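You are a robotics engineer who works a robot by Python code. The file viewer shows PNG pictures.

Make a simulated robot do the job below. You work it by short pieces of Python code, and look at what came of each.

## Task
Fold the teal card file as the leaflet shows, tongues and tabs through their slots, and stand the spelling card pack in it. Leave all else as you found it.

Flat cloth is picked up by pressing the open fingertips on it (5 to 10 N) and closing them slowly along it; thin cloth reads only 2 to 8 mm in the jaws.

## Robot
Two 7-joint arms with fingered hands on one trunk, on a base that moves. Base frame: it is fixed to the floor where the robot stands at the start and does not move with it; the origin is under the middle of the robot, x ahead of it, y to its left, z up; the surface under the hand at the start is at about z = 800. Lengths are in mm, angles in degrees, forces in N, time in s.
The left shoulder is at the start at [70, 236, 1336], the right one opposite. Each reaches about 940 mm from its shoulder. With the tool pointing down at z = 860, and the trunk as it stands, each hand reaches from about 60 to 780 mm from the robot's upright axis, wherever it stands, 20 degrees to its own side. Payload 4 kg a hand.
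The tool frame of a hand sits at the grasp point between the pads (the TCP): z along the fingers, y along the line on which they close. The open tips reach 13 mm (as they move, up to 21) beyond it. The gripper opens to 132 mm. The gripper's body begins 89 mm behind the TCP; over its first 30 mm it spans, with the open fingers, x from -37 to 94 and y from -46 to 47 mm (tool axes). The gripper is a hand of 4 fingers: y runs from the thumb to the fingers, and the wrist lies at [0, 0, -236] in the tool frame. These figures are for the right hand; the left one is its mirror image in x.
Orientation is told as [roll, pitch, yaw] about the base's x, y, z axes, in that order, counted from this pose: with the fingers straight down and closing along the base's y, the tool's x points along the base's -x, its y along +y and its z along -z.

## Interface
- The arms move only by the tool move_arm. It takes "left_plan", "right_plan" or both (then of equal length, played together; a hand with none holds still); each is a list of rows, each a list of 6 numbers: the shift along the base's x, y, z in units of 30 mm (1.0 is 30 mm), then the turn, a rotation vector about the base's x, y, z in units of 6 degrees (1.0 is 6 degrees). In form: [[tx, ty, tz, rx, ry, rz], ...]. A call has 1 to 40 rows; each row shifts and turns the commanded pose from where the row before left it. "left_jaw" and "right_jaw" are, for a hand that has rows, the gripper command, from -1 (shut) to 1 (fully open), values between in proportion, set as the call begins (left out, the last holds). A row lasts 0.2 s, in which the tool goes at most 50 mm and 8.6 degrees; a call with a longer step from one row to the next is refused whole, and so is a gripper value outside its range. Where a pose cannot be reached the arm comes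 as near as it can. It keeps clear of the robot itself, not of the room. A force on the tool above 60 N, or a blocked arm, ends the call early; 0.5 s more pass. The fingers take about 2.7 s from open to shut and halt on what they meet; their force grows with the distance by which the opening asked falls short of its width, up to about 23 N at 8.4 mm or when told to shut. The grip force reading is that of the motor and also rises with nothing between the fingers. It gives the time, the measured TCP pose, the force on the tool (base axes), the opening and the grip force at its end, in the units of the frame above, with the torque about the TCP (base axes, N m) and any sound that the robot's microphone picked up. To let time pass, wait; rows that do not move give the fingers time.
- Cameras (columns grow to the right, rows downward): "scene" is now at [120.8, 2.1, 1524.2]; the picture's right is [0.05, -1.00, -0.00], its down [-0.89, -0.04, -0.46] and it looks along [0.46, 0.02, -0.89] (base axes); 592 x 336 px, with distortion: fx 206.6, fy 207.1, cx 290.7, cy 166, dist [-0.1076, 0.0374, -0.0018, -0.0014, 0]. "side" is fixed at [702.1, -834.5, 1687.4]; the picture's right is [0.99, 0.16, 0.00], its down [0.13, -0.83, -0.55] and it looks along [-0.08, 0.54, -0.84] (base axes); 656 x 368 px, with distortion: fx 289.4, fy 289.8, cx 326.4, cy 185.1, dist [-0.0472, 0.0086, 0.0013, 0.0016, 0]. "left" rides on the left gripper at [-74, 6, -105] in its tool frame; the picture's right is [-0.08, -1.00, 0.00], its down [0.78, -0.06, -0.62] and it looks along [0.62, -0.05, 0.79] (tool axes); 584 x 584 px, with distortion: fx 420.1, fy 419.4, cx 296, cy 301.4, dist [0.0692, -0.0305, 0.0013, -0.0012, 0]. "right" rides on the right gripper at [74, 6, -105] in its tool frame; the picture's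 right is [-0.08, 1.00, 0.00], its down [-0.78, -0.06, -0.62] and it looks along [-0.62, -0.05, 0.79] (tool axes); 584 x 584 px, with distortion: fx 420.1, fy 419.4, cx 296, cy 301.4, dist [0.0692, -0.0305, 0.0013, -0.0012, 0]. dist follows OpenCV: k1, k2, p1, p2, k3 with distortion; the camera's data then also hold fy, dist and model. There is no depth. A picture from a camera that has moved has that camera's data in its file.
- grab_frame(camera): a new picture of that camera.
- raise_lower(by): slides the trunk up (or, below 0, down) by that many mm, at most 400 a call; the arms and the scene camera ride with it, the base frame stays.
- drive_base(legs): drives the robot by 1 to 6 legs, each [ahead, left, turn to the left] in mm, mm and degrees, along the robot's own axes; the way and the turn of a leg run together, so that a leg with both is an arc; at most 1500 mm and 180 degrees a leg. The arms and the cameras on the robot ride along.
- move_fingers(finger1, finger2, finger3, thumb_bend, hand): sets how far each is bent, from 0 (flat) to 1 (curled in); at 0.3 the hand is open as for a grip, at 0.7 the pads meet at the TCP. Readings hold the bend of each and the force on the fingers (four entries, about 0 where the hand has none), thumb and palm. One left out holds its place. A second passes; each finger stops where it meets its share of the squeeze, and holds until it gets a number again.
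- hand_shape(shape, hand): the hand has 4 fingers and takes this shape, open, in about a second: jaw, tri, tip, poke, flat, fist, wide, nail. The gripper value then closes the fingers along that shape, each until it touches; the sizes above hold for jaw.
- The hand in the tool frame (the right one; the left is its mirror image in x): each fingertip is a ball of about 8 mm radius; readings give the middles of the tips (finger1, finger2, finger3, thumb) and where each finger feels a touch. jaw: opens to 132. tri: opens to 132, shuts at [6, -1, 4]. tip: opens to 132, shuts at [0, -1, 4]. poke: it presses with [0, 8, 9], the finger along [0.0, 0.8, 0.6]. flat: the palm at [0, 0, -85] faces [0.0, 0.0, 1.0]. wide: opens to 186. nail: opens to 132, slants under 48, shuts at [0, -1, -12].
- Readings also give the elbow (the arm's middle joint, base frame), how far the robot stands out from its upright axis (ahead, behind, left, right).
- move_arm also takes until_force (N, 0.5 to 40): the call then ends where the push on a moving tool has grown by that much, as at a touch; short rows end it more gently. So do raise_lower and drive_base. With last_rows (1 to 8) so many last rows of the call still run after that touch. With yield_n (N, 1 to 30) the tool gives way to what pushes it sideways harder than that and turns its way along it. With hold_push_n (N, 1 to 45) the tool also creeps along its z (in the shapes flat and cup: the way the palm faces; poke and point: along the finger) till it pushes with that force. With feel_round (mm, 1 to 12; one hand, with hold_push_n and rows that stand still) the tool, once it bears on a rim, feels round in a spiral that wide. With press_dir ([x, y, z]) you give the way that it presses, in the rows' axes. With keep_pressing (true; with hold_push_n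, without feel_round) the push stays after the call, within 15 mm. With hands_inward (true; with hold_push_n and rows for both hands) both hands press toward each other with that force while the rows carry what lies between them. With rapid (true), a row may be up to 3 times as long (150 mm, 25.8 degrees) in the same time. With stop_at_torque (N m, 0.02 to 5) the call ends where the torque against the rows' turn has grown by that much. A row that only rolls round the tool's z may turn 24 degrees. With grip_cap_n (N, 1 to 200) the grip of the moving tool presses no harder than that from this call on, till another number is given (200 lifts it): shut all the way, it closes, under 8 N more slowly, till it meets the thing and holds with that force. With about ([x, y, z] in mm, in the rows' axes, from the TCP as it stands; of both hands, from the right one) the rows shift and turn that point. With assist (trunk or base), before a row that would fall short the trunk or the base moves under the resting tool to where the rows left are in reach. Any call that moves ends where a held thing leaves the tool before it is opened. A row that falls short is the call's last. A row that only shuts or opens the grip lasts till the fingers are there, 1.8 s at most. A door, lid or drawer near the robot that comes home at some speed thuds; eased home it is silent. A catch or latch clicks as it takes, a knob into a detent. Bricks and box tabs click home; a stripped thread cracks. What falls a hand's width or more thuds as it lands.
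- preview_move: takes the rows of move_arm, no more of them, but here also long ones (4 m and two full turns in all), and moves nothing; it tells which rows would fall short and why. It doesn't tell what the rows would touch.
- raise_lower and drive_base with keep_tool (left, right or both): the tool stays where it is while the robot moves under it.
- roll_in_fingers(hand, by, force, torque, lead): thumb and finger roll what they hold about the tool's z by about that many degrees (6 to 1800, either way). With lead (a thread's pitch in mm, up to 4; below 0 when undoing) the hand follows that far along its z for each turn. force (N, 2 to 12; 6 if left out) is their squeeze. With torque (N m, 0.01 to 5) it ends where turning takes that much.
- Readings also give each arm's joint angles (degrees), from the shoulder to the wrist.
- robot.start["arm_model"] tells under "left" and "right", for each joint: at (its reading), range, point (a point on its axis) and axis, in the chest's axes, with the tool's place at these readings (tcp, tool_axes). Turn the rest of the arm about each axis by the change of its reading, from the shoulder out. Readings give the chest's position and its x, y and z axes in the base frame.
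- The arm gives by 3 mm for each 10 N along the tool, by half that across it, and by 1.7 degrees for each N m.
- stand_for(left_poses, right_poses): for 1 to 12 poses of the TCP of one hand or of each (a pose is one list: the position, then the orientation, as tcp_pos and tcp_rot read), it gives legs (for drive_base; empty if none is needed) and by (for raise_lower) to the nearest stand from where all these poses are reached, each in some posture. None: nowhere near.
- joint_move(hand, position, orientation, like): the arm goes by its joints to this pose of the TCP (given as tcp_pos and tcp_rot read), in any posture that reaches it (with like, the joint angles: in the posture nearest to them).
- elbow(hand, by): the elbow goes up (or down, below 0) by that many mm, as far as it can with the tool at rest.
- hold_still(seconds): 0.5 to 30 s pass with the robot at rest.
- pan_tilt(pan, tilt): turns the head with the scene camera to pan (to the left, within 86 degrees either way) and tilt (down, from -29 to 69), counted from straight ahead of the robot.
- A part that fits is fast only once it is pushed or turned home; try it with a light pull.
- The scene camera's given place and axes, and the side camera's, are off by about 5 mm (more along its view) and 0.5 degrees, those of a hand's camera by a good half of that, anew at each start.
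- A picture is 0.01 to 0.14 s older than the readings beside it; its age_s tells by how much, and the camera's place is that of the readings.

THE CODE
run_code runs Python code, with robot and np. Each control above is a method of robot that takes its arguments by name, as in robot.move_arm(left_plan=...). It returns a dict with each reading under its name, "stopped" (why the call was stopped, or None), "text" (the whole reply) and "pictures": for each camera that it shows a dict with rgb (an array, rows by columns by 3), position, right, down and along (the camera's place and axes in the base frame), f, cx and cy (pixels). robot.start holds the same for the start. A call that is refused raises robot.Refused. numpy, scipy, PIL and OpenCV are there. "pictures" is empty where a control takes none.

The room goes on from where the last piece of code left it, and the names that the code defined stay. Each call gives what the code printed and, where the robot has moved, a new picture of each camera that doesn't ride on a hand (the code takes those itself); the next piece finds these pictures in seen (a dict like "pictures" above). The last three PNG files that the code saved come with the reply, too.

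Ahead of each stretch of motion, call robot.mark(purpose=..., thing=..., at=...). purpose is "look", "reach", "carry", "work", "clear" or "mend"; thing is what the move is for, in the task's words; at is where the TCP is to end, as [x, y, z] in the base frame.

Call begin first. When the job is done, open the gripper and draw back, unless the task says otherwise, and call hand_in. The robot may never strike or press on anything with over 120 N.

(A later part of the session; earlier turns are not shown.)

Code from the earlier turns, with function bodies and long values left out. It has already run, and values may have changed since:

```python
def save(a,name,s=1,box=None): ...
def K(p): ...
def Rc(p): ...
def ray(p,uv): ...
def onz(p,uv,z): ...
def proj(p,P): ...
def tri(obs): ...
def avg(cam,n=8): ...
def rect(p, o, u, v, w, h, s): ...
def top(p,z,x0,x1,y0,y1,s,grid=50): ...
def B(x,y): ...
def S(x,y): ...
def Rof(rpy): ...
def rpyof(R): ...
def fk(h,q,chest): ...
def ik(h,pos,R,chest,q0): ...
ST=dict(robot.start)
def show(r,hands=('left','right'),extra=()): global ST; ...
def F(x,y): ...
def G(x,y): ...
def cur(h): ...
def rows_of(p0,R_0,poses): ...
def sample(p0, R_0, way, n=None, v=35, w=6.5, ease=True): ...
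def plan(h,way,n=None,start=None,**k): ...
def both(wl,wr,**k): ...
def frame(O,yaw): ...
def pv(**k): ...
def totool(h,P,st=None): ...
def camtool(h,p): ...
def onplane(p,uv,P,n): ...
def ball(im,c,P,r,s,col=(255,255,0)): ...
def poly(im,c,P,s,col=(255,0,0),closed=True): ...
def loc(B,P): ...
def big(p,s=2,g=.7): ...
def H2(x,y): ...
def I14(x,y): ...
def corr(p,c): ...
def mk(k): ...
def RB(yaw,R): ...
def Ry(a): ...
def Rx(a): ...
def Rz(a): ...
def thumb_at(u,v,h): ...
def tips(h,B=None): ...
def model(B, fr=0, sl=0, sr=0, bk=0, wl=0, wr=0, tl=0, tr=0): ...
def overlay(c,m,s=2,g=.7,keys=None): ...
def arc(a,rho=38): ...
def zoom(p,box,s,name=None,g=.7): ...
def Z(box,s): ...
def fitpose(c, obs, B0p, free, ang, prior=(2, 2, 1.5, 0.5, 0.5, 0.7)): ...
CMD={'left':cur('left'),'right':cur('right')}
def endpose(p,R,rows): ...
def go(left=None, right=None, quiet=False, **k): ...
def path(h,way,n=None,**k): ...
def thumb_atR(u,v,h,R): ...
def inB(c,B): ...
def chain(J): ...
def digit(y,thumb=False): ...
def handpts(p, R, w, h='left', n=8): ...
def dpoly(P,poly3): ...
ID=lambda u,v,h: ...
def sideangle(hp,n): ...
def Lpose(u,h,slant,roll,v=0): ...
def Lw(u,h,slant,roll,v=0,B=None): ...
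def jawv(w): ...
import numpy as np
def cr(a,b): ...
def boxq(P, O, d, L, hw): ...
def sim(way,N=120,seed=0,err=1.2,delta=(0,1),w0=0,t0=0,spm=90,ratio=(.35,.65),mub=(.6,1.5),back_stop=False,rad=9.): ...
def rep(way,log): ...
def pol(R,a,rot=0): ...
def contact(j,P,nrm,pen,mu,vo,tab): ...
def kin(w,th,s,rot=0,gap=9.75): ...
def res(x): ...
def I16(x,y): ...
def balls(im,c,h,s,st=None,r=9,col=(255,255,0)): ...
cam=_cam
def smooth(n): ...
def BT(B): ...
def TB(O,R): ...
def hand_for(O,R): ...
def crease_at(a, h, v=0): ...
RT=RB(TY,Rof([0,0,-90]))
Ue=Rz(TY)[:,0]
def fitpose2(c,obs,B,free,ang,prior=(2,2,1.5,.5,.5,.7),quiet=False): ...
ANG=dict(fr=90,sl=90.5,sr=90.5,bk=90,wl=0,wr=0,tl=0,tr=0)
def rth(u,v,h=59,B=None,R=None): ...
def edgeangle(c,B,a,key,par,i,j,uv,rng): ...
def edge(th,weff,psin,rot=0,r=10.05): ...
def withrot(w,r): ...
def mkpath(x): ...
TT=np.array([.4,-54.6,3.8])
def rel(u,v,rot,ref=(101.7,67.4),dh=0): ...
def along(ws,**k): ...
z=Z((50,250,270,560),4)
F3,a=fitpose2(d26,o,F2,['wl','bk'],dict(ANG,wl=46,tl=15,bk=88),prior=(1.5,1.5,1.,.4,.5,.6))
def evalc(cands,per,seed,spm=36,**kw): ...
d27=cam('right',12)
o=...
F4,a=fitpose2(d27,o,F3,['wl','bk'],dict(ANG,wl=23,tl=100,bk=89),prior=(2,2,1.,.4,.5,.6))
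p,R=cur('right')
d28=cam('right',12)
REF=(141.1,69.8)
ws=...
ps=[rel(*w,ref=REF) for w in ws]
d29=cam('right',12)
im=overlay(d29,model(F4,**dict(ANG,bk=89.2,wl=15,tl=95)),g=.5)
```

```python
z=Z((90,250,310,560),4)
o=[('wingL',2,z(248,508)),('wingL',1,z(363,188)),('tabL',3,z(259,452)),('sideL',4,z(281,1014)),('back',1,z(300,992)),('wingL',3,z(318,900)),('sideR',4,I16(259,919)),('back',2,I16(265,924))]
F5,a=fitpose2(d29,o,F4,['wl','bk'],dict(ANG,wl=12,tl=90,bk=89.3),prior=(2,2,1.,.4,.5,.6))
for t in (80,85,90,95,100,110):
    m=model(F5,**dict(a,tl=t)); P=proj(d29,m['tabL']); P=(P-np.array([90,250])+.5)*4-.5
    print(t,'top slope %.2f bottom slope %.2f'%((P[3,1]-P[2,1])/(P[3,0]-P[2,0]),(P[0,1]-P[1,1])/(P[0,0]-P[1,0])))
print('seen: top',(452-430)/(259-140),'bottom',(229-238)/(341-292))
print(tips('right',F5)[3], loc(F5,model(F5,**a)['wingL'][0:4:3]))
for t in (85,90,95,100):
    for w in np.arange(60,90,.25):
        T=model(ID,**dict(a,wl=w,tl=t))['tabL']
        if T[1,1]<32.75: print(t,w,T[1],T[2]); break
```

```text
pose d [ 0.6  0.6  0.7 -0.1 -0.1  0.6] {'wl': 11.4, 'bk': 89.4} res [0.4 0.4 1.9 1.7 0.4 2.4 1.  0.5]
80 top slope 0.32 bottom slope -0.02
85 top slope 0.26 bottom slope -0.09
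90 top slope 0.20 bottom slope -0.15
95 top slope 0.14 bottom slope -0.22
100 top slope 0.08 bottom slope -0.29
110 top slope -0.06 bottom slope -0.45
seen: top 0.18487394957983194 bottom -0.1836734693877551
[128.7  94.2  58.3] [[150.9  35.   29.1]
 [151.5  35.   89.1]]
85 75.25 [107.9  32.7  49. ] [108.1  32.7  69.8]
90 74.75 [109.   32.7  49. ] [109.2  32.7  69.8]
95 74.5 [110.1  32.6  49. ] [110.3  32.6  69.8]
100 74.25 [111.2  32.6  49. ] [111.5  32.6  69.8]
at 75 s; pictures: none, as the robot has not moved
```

```python
def wingball(w,a_,s=1,H=151.2,g=10.75):
    r=np.radians(w); return (H-a_*np.sin(r)+g*np.cos(r), s*(35+a_*np.cos(r)+g*np.sin(r)))
off=CMD['right'][0]+CMD['right'][1]@TT-tips('right')[3]; print('cmd-meas',off)
def rt2(u,v,h=59,rot=0,B=None):
    R=Rz(rot)@RT; return (B or F5)(u,v,h)+off-R@TT,R
way=[rt2(142,93,rot=8),rt2(154,85,rot=2),rt2(158.5,75)]+[rt2(*wingball(w,a_)) for w,a_ in ((14,34.5),(30,32),(50,28.5),(60,26.5),(69,25))]
ps=path('right',way,v=7)
print(len(ps),pv(right_plan=rows_of(*CMD['right'],ps)))
robot.mark(purpose='work',thing='teal card file left wing',at=[float(x) for x in ps[-1][0]])
r=go(right=ps+[ps[-1]]); print(tips('right',F5)[3],wingball(69,25))
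d30=cam('right',12); c30=cam('left'); im=overlay(d30,model(F5,**dict(a,wl=69,tl=92)),g=.5); save(im,'b.png',.8); zoom(d30,(0,230,240,520),4,'a.png',.45); zoom(c30,(130,0,450,160),4,'c.png',.5)
```

```text
cmd-meas [1.8 1.1 2. ]
14 ['every row is in reach']
t 77.7 stopped None
left [232.3, -119.7, 804.5] [-0.3, -54.9, 3.8] F [-0.7, -1.6, 0.2] T [0.07, 0.01, -0.08] w 60.2 g 13.9 ff [4.1, 3.2, 7.1, 0.1, 14.8, 0.0]
right [383.6, -56.1, 823.8] [-0.1, -0.1, -86.5] F [1.0, 1.2, -0.5] T [-0.04, -0.02, -0.05] w 90.0 g 0.1 ff [0.0, 0.0, 0.0, 0.0, 1.0, 0.1]
  + left_touch [[-23.2, 30.3, 4.0], [-0.4, 29.5, 4.6], [22.8, 31.0, 3.9], [-0.6, -34.1, 4.7]]
  + right_touch [None, None, None, [-10.4, -60.4, -18.4]]
  + right joints allow a turn about the tool's z of [20.0, -360.0]
[131.4  56.2  57.8] (np.float64(131.71294479518193), np.float64(53.99518832347743))
at 78 s; pictures: scene, side, b.png, a.png, c.png
```

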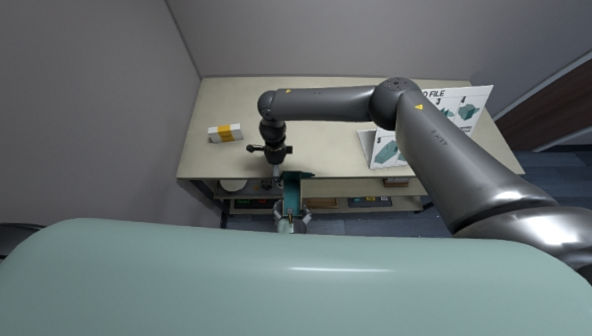

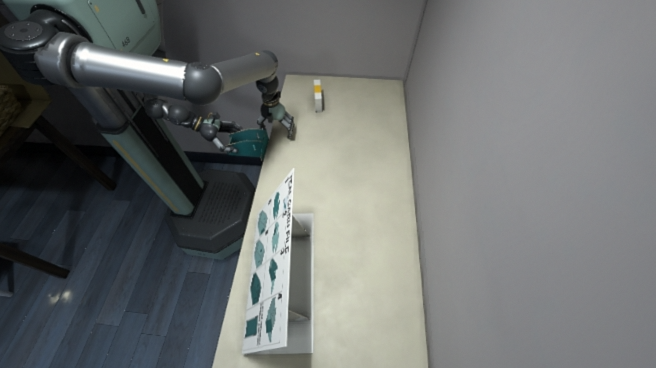

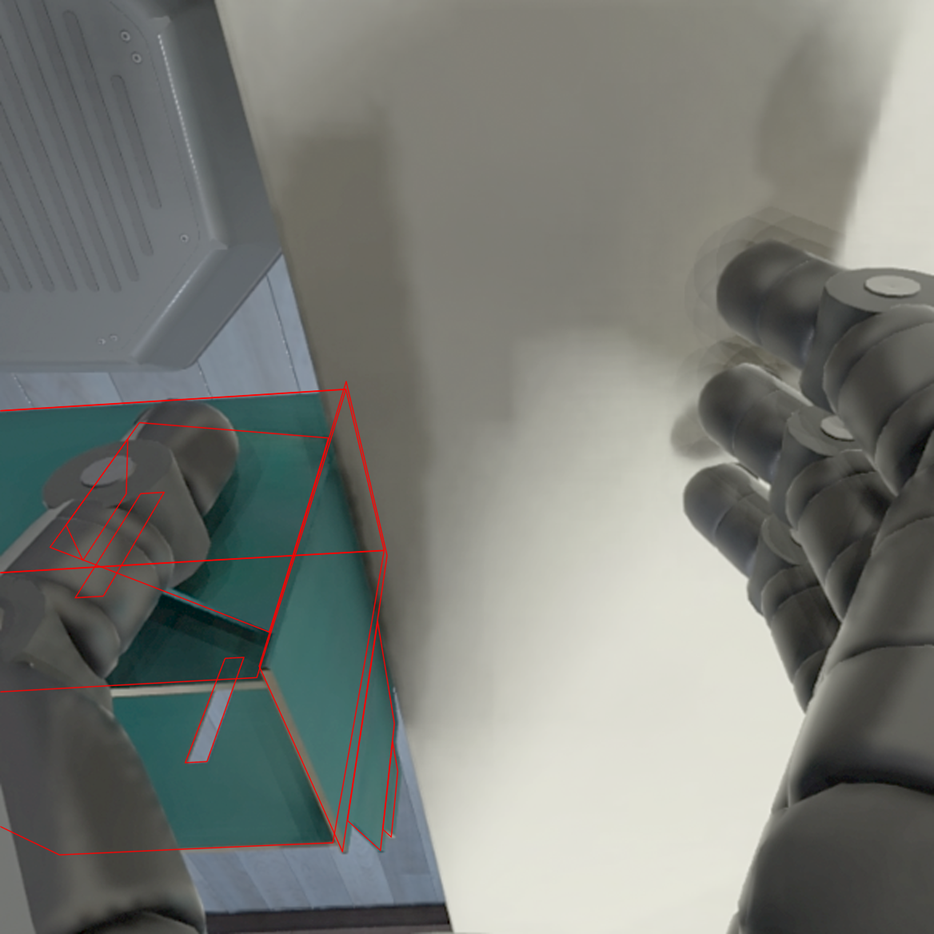

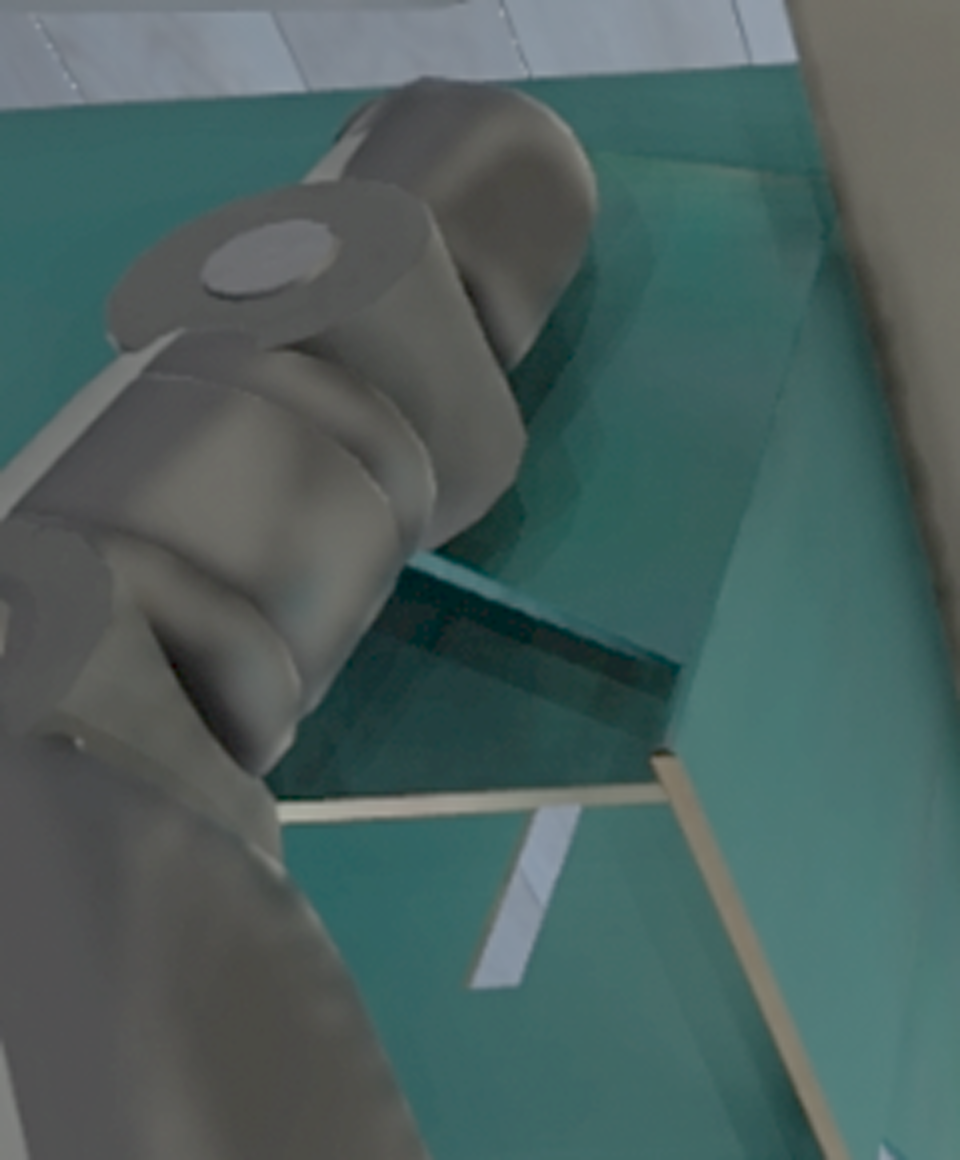

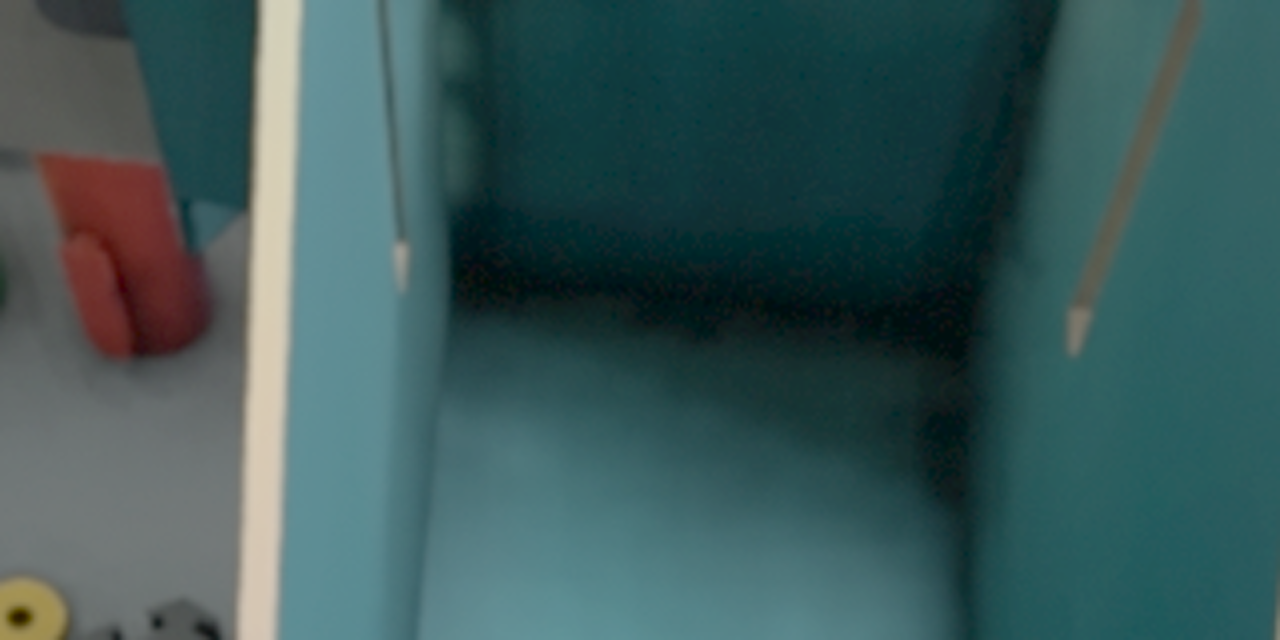

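```python
P_th=CMD['right'][0]+CMD['right'][1]@TT; R_th=CMD['right'][1].copy()
REF=(131.4,56.2)
ws=[(131.4,56.2,0),(131.6,56.2,0),(131.6,56.2,0),(131.4,55,0),(131.2,53.5,0),(131,52,0),(130.8,50.5,0),(130.6,49.5,0),(130.6,49.5,0)]
ps=[rel(*w,ref=REF) for w in ws]
pL,RLh=CMD['left']
robot.mark(purpose='work',thing='teal card file left tab',at=[float(x) for x in ps[-1][0]])
r=go(left=[(pL-Ue*1.2,RLh),(pL-Ue*2,RLh)],right=ps,until_force=4); print(tips('right',F5)[3]); print([l for l in r['text'].split('\n') if 'sound' in l or 'click' in l or 'heard' in l])
d31=cam('right',12); c31=cam('left'); zoom(d31,(0,230,240,520),4,'a.png',.45); zoom(c31,(130,0,450,160),4,'c.png',.5)
```

```text
t 79.8 stopped None
left [230.5, -120.0, 803.4] [-0.4, -54.9, 3.8] F [-0.2, -0.9, -0.4] T [-0.03, 0.01, -0.08] w 60.2 g 14.1 ff [4.1, 3.2, 6.8, 0.1, 15.0, 0.0]
right [383.3, -64.1, 826.6] [-0.2, -0.1, -86.5] F [-0.6, 0.8, -0.1] T [-0.02, -0.01, -0.06] w 90.4 g 0.0 ff [0.1, 0.1, 0.0, 0.0, 0.9, 0.1]
  + left_touch [[-23.3, 29.7, 4.2], [-0.1, 30.4, 4.5], [23.0, 30.7, 3.8], [-0.5, -35.1, 3.5]]
  + right_touch [None, None, None, [-10.0, -58.3, -18.3]]
  + left joints allow a turn about the tool's z of [260.0, -40.0]
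  + right joints allow a turn about the tool's z of [20.0, -360.0]
[130.6  48.3  60.8]
[]
at 80 s; pictures: scene, side, a.png, c.png
```

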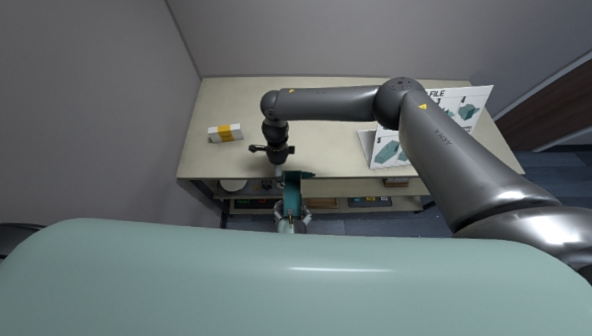

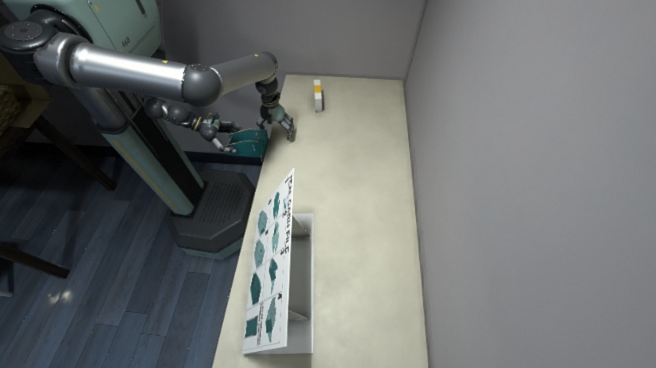

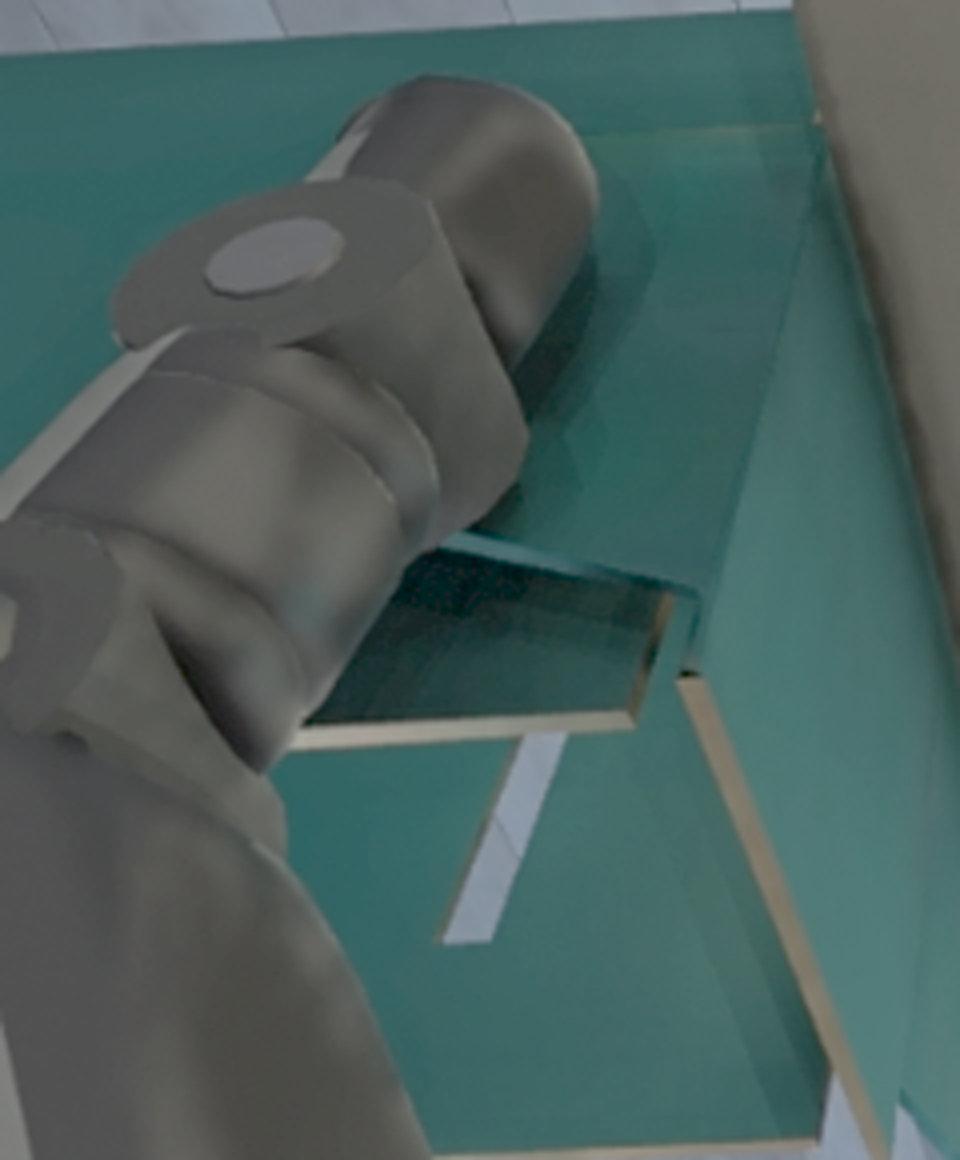

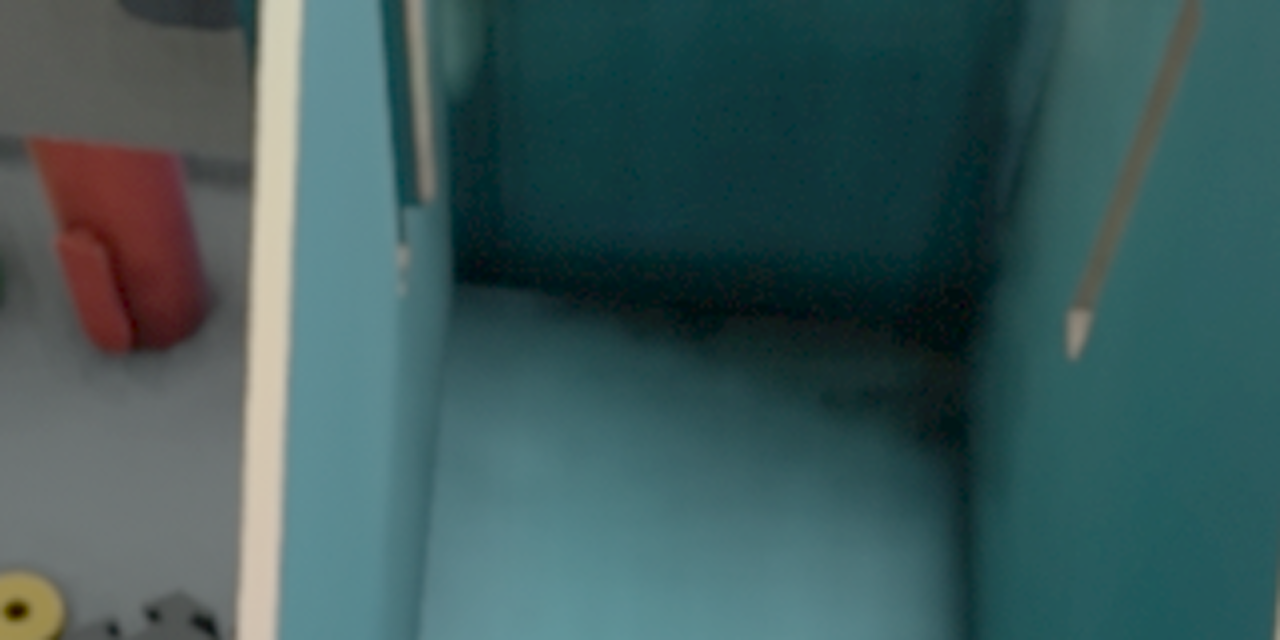

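```python
P_th=CMD['right'][0]+CMD['right'][1]@TT; R_th=CMD['right'][1].copy()
REF=(130.6,48.3)
ws=[(130.2,47,0),(129.8,45.7,0),(129.4,44.4,0),(129,43.2,0),(129,42,0),(129,41,0),(129,40,0)]
ps=[rel(*w,ref=REF,dh=-1.5) for w in ws]
pL,RLh=CMD['left']
robot.mark(purpose='work',thing='teal card file left tab',at=[float(x) for x in ps[-1][0]])
r=go(left=[(pL+Ue*1,RLh),(pL+Ue*1.8,RLh)],right=ps,until_force=3.5); print(tips('right',F5)[3]); print([l for l in r['text'].split('\n') if 'sound' in l or 'click' in l or 'heard' in l])
d32=cam('right',12); c32=cam('left'); zoom(d32,(0,230,240,520),4,'a.png',.45); zoom(c32,(130,0,450,160),4,'c.png',.5)
```

```text
t 81.7 stopped None
left [231.8, -120.5, 804.5] [-0.1, -54.8, 3.2] F [-2.4, -2.8, 0.3] T [0.13, 0.04, -0.21] w 60.2 g 13.6 ff [3.4, 2.9, 6.4, 0.0, 15.7, 0.1]
right [380.0, -69.6, 823.3] [-0.1, 0.0, -86.7] F [0.1, 2.1, -0.2] T [-0.05, 0.0, -0.19] w 89.7 g 0.0 ff [0.0, 0.0, 0.1, 0.0, 3.3, 0.0]
  + left_touch [[-22.3, 28.7, 4.7], [-0.2, 29.5, 5.2], [23.1, 29.9, 4.4], [0.1, -35.3, 3.6]]
  + right_touch [None, None, None, [-8.8, -57.0, -18.3]]
  + left joints allow a turn about the tool's z of [260.0, -40.0]
  + right joints allow a turn about the tool's z of [20.0, -360.0]
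  + heard click
[129.7  42.8  57.2]
['heard: click']
at 82 s; pictures: scene, side, a.png, c.png
```

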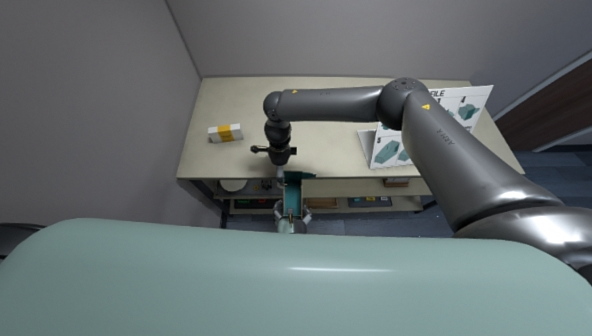

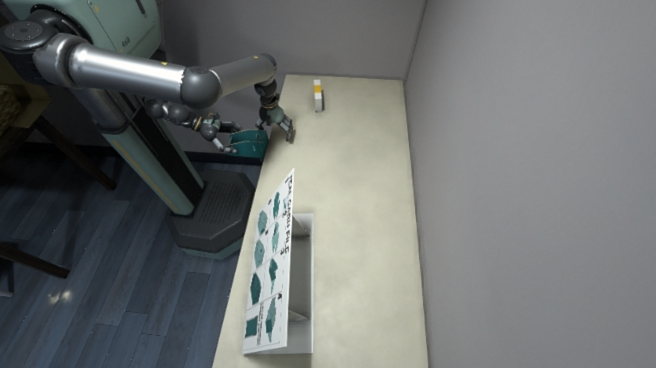

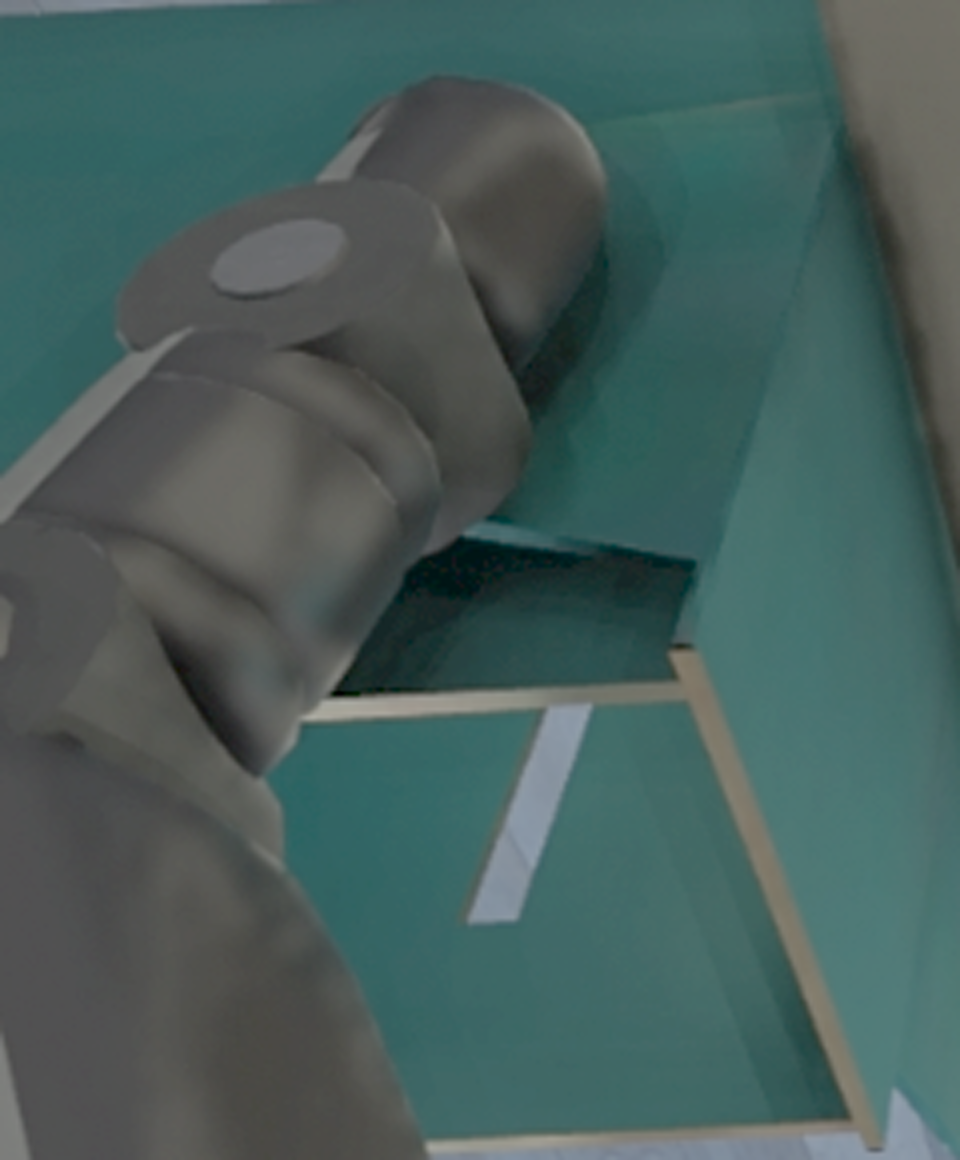

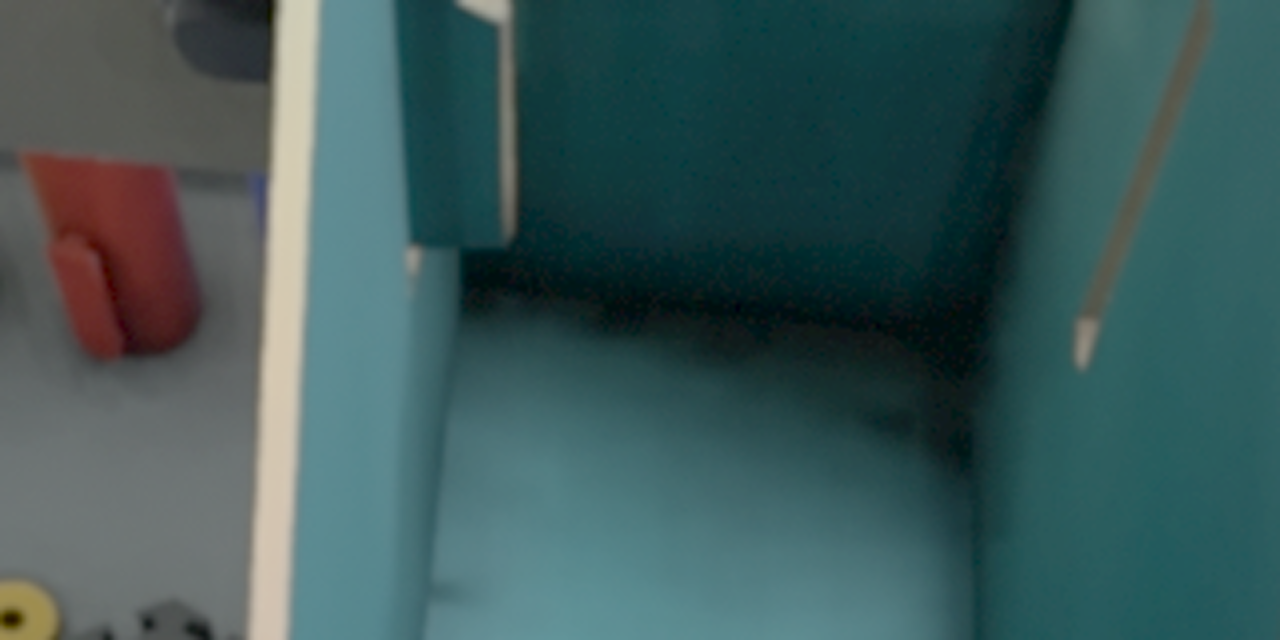

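```python
off=np.zeros(3); CMD['right']=cur('right')
way=[rt2(131,54,64),rt2(140,50,112),rt2(155,0,125,rot=10),rt2(166,-75,115,rot=20),rt2(167,-86,100,rot=22)]
ps=path('right',way,v=22)
ext=sample(*ps[-1],[rt2(167,-86,60,rot=22),rt2(102,-68,rot=22),rt2(108,-73,rot=-15),rt2(142,-66,rot=-15)],v=15)
print(len(ps),pv(right_plan=rows_of(*CMD['right'],ps+ext)))
robot.mark(purpose='reach',thing='teal card file right tab',at=[float(x) for x in ps[-1][0]])
r=go(right=ps); print(tips('right',F5)[3],ST['right_joint angles'],ST['right_fingertips'])
d33=cam('right',12); c33=cam('left'); save(overlay(d33,model(F5,**dict(a,wl=90,tl=90,bk=90)),g=.5),'a.png'); zoom(c33,(130,0,450,160),4,'c.png',.5)
```

```text
11 ['every row is in reach']
t 84.9 stopped None
left [233.0, -119.1, 803.9] [-0.4, -54.8, 4.1] F [-1.1, 0.1, 0.3] T [-0.03, 0.03, -0.04] w 60.0 g 14.4 ff [4.5, 3.3, 6.5, 0.1, 14.1, 0.0]
right [424.1, -177.4, 867.0] [0.3, 0.2, -64.1] F [-0.4, -1.1, 0.0] T [0.0, 0.0, 0.0] w 89.7 g 0.1 ff [0.0, 0.0, 0.0, 0.0, 0.0, 0.1]
  + left_touch [[-23.4, 30.2, 3.8], [0.4, 29.6, 5.1], [23.9, 29.9, 3.5], [0.2, -34.5, 4.5]]
  + right joints allow a turn about the tool's z of [40.0, -320.0]
[168.2 -90.  102.1] [84.5, 14.6, -111.6, 86.1, -66.3, -4.1, 136.0] [[23.4, 53.0, 6.4], [0.1, 52.7, 6.1], [-23.5, 52.0, 5.4], [-1.0, -55.3, 2.9]]
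at 85 s; pictures: scene, side, a.png, c.png
```

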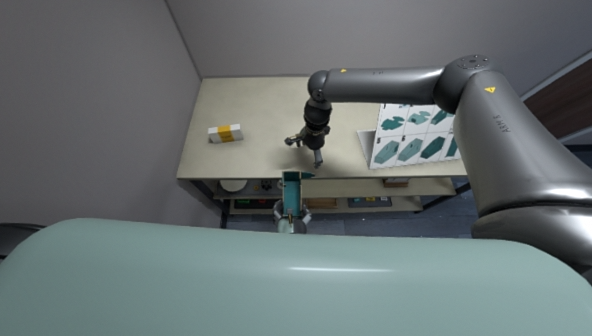

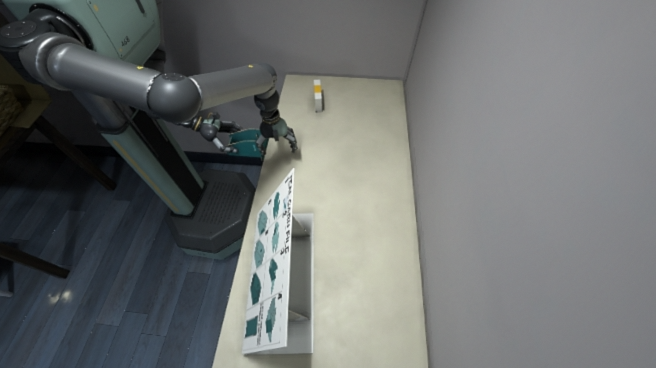

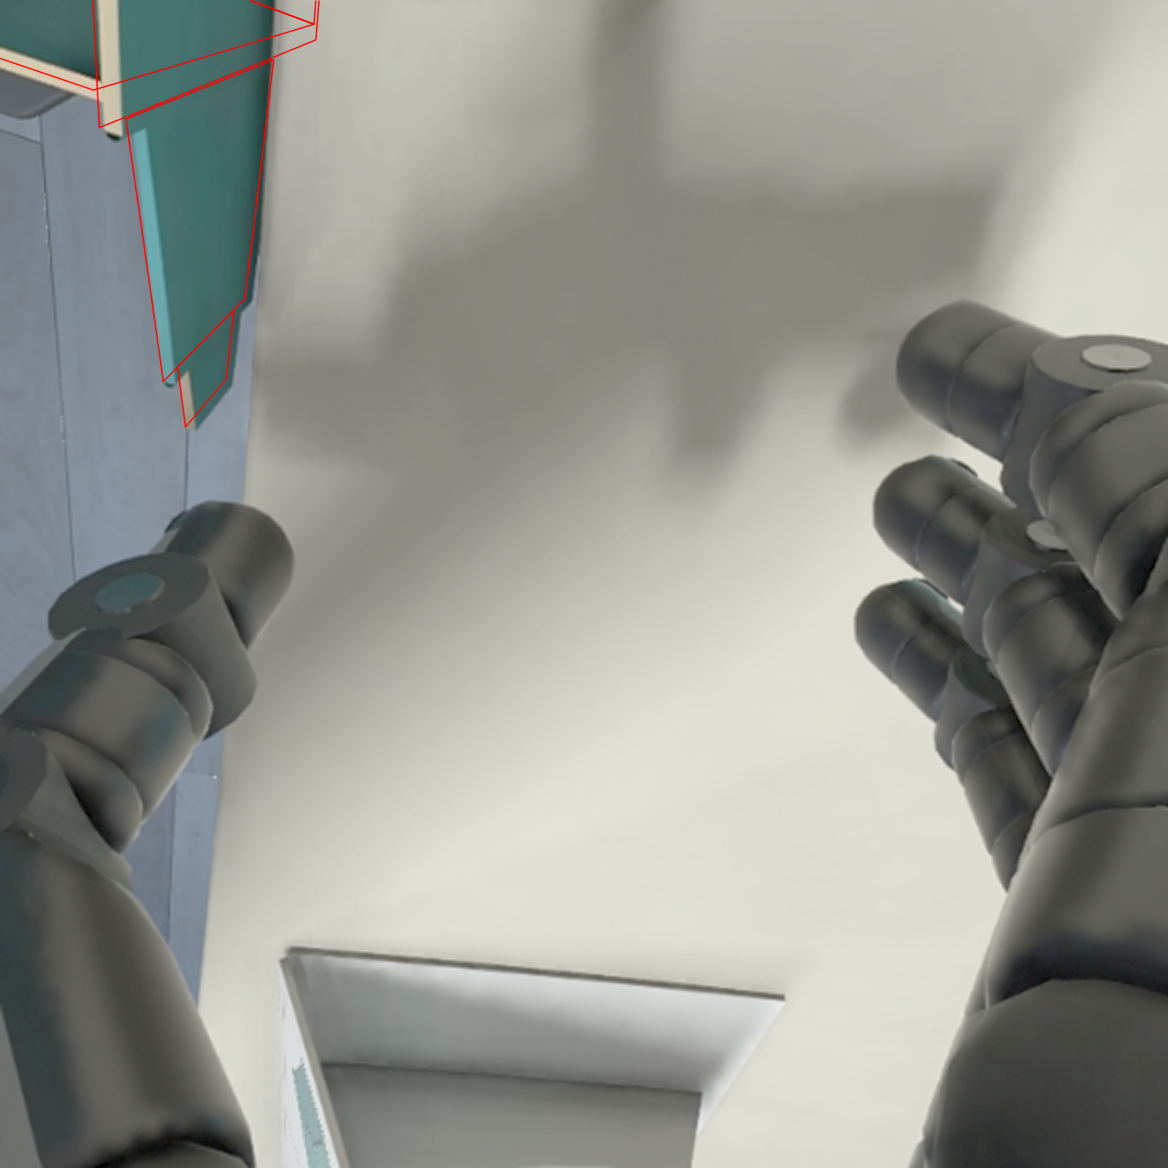

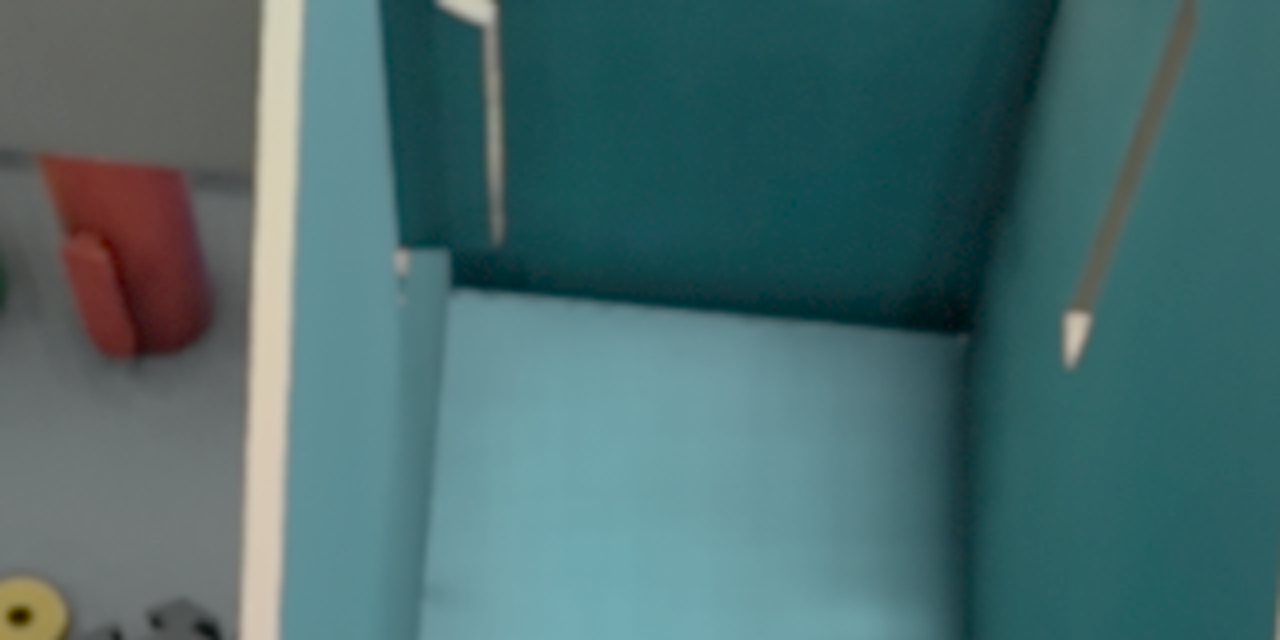

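```python
ANG=dict(fr=90,sl=90.5,sr=90.5,bk=90,wl=91,wr=0,tl=90,tr=0)
o=[('back',2,H2(114,134)),('wingR',3,H2(139,130)),('wingR',2,H2(171,383)),('wingR',1,H2(249,301)),('tabR',3,H2(185,374)),('tabR',2,H2(192,429)),('tabR',1,H2(230,383)),('sideR',4,H2(103,92))]
F6,a=fitpose2(d33,o,F5,[],ANG,prior=(2,2,1.,.4,.5,.6)); print(tips('right',F6)[3])
TT=np.array(ST['right_fingertips'][3])*.5+np.array([.4,-54.6,3.8])*.5
off=CMD['right'][0]+CMD['right'][1]@TT-tips('right')[3]; print(off)
ps=path('right',[rt2(166.5,-85.5,80,22,F6),rt2(165,-85,60,22,F6)],v=14)
robot.mark(purpose='reach',thing='teal card file right tab',at=[float(x) for x in ps[-1][0]])
r=go(right=ps); print(tips('right',F6)[3])
d34=cam('right',8); im=overlay(d34,model(F6,**a),g=.5); balls(im,d34,'right',2,r=10); save(im[:800,:600],'a.png',1.3)
```

```text
pose d [ 1.2 -0.4 -0.2 -0.1  0.4 -0.1] {} res [0.6 2.6 1.  0.3 1.8 0.4 0.7 3.1]
[166.9 -89.8 102.2]
[-1.5  3.2 -1.6]
t 86.4 stopped None
left [233.0, -119.0, 803.9] [-0.4, -54.8, 3.9] F [-1.5, 0.3, 0.0] T [-0.01, 0.05, -0.02] w 60.0 g 13.5 ff [4.5, 3.3, 6.6, 0.0, 14.1, 0.0]
right [423.3, -172.7, 824.7] [0.3, 0.3, -64.1] F [0.2, 0.0, 0.3] T [0.0, 0.02, -0.02] w 89.7 g 0.0 ff [0.0, 0.0, 0.0, 0.0, 0.0, 0.0]
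  + left_touch [[-23.2, 30.0, 4.2], [-0.1, 30.2, 5.5], [22.7, 30.4, 3.8], [-0.1, -35.4, 3.8]]
  + right joints allow a turn about the tool's z of [50.0, -320.0]
[166.1 -85.2  59.9]
at 86 s; pictures: scene, side, a.png
```

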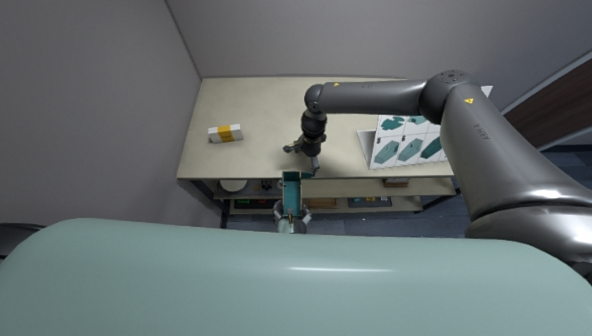

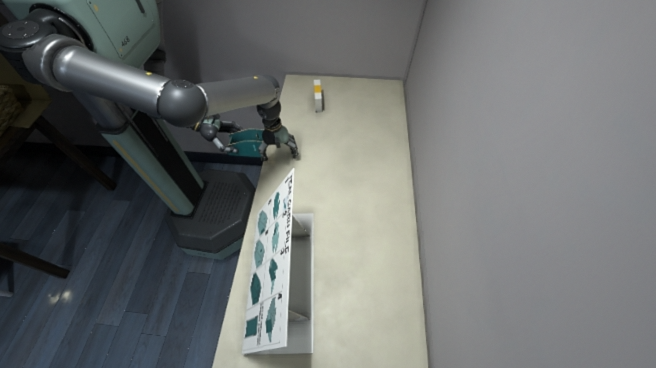

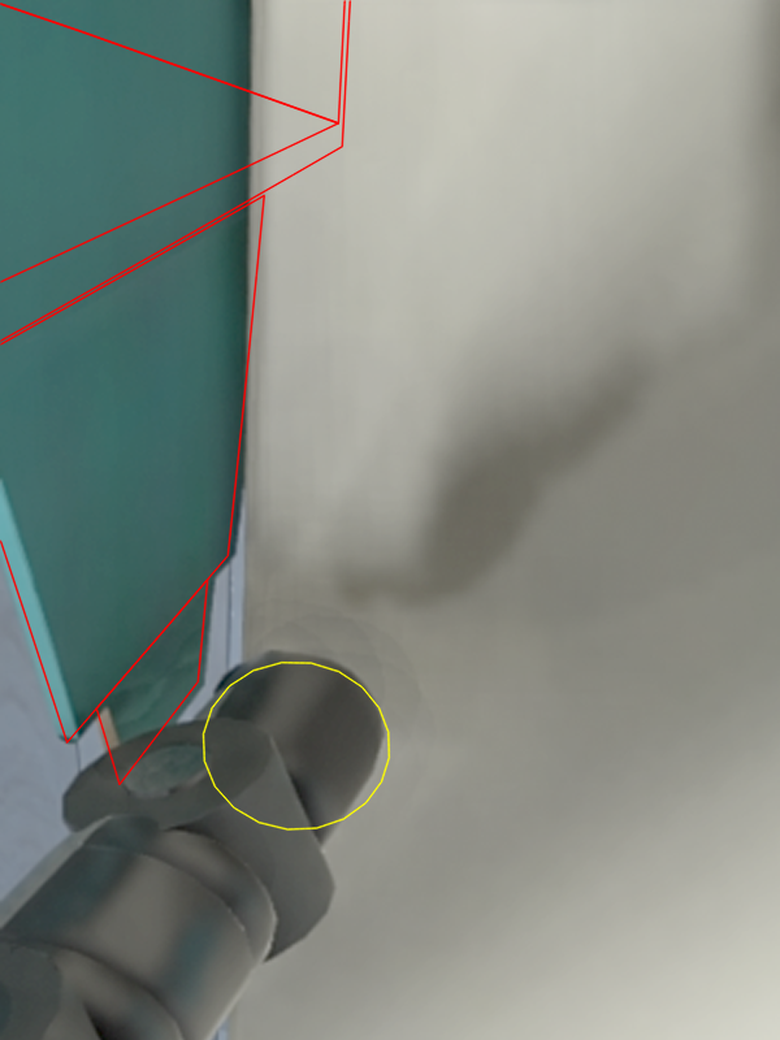

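```python
off=CMD['right'][0]+CMD['right'][1]@TT-tips('right')[3]; print(off)
ps=path('right',[rt2(u,-v,59.5,22,F6) for u,v in [(160,85.5),(143.3,87.3),(119.6,79.9),(103.2,68)]],v=7)
robot.mark(purpose='work',thing='teal card file right tab',at=[float(x) for x in ps[-1][0]])
r=go(right=ps+[ps[-1]]); print(tips('right',F6)[3])
d35=cam('right',12); im=overlay(d35,model(F6,**dict(a,wr=61,tr=7)),g=.5); balls(im,d35,'right',2,r=10); save(im,'b.png',.8); zoom(d35,(0,60,280,350),4,'a.png',.45)
```

```text
[-2.6  3.3 -1.5]
t 89.4 stopped None
left [233.0, -119.1, 803.8] [-0.4, -54.8, 3.9] F [-1.3, 0.0, 0.1] T [-0.04, 0.05, -0.03] w 60.0 g 13.7 ff [4.5, 3.3, 6.6, 0.0, 14.1, 0.1]
right [359.7, -160.1, 822.6] [0.4, 0.3, -64.1] F [0.3, -0.7, 0.0] T [-0.04, 0.01, 0.05] w 90.0 g 0.0 ff [0.1, 0.0, 0.1, 0.0, 0.4, 0.1]
  + left_touch [[-22.9, 30.3, 4.3], [-1.2, 30.4, 5.4], [22.5, 29.6, 4.1], [-0.7, -35.1, 3.9]]
  + right_touch [None, None, None, [8.5, -53.3, 3.1]]
  + right joints allow a turn about the tool's z of [30.0, -330.0]
[103.5 -68.2  58. ]
at 89 s; pictures: scene, side, b.png, a.png
```

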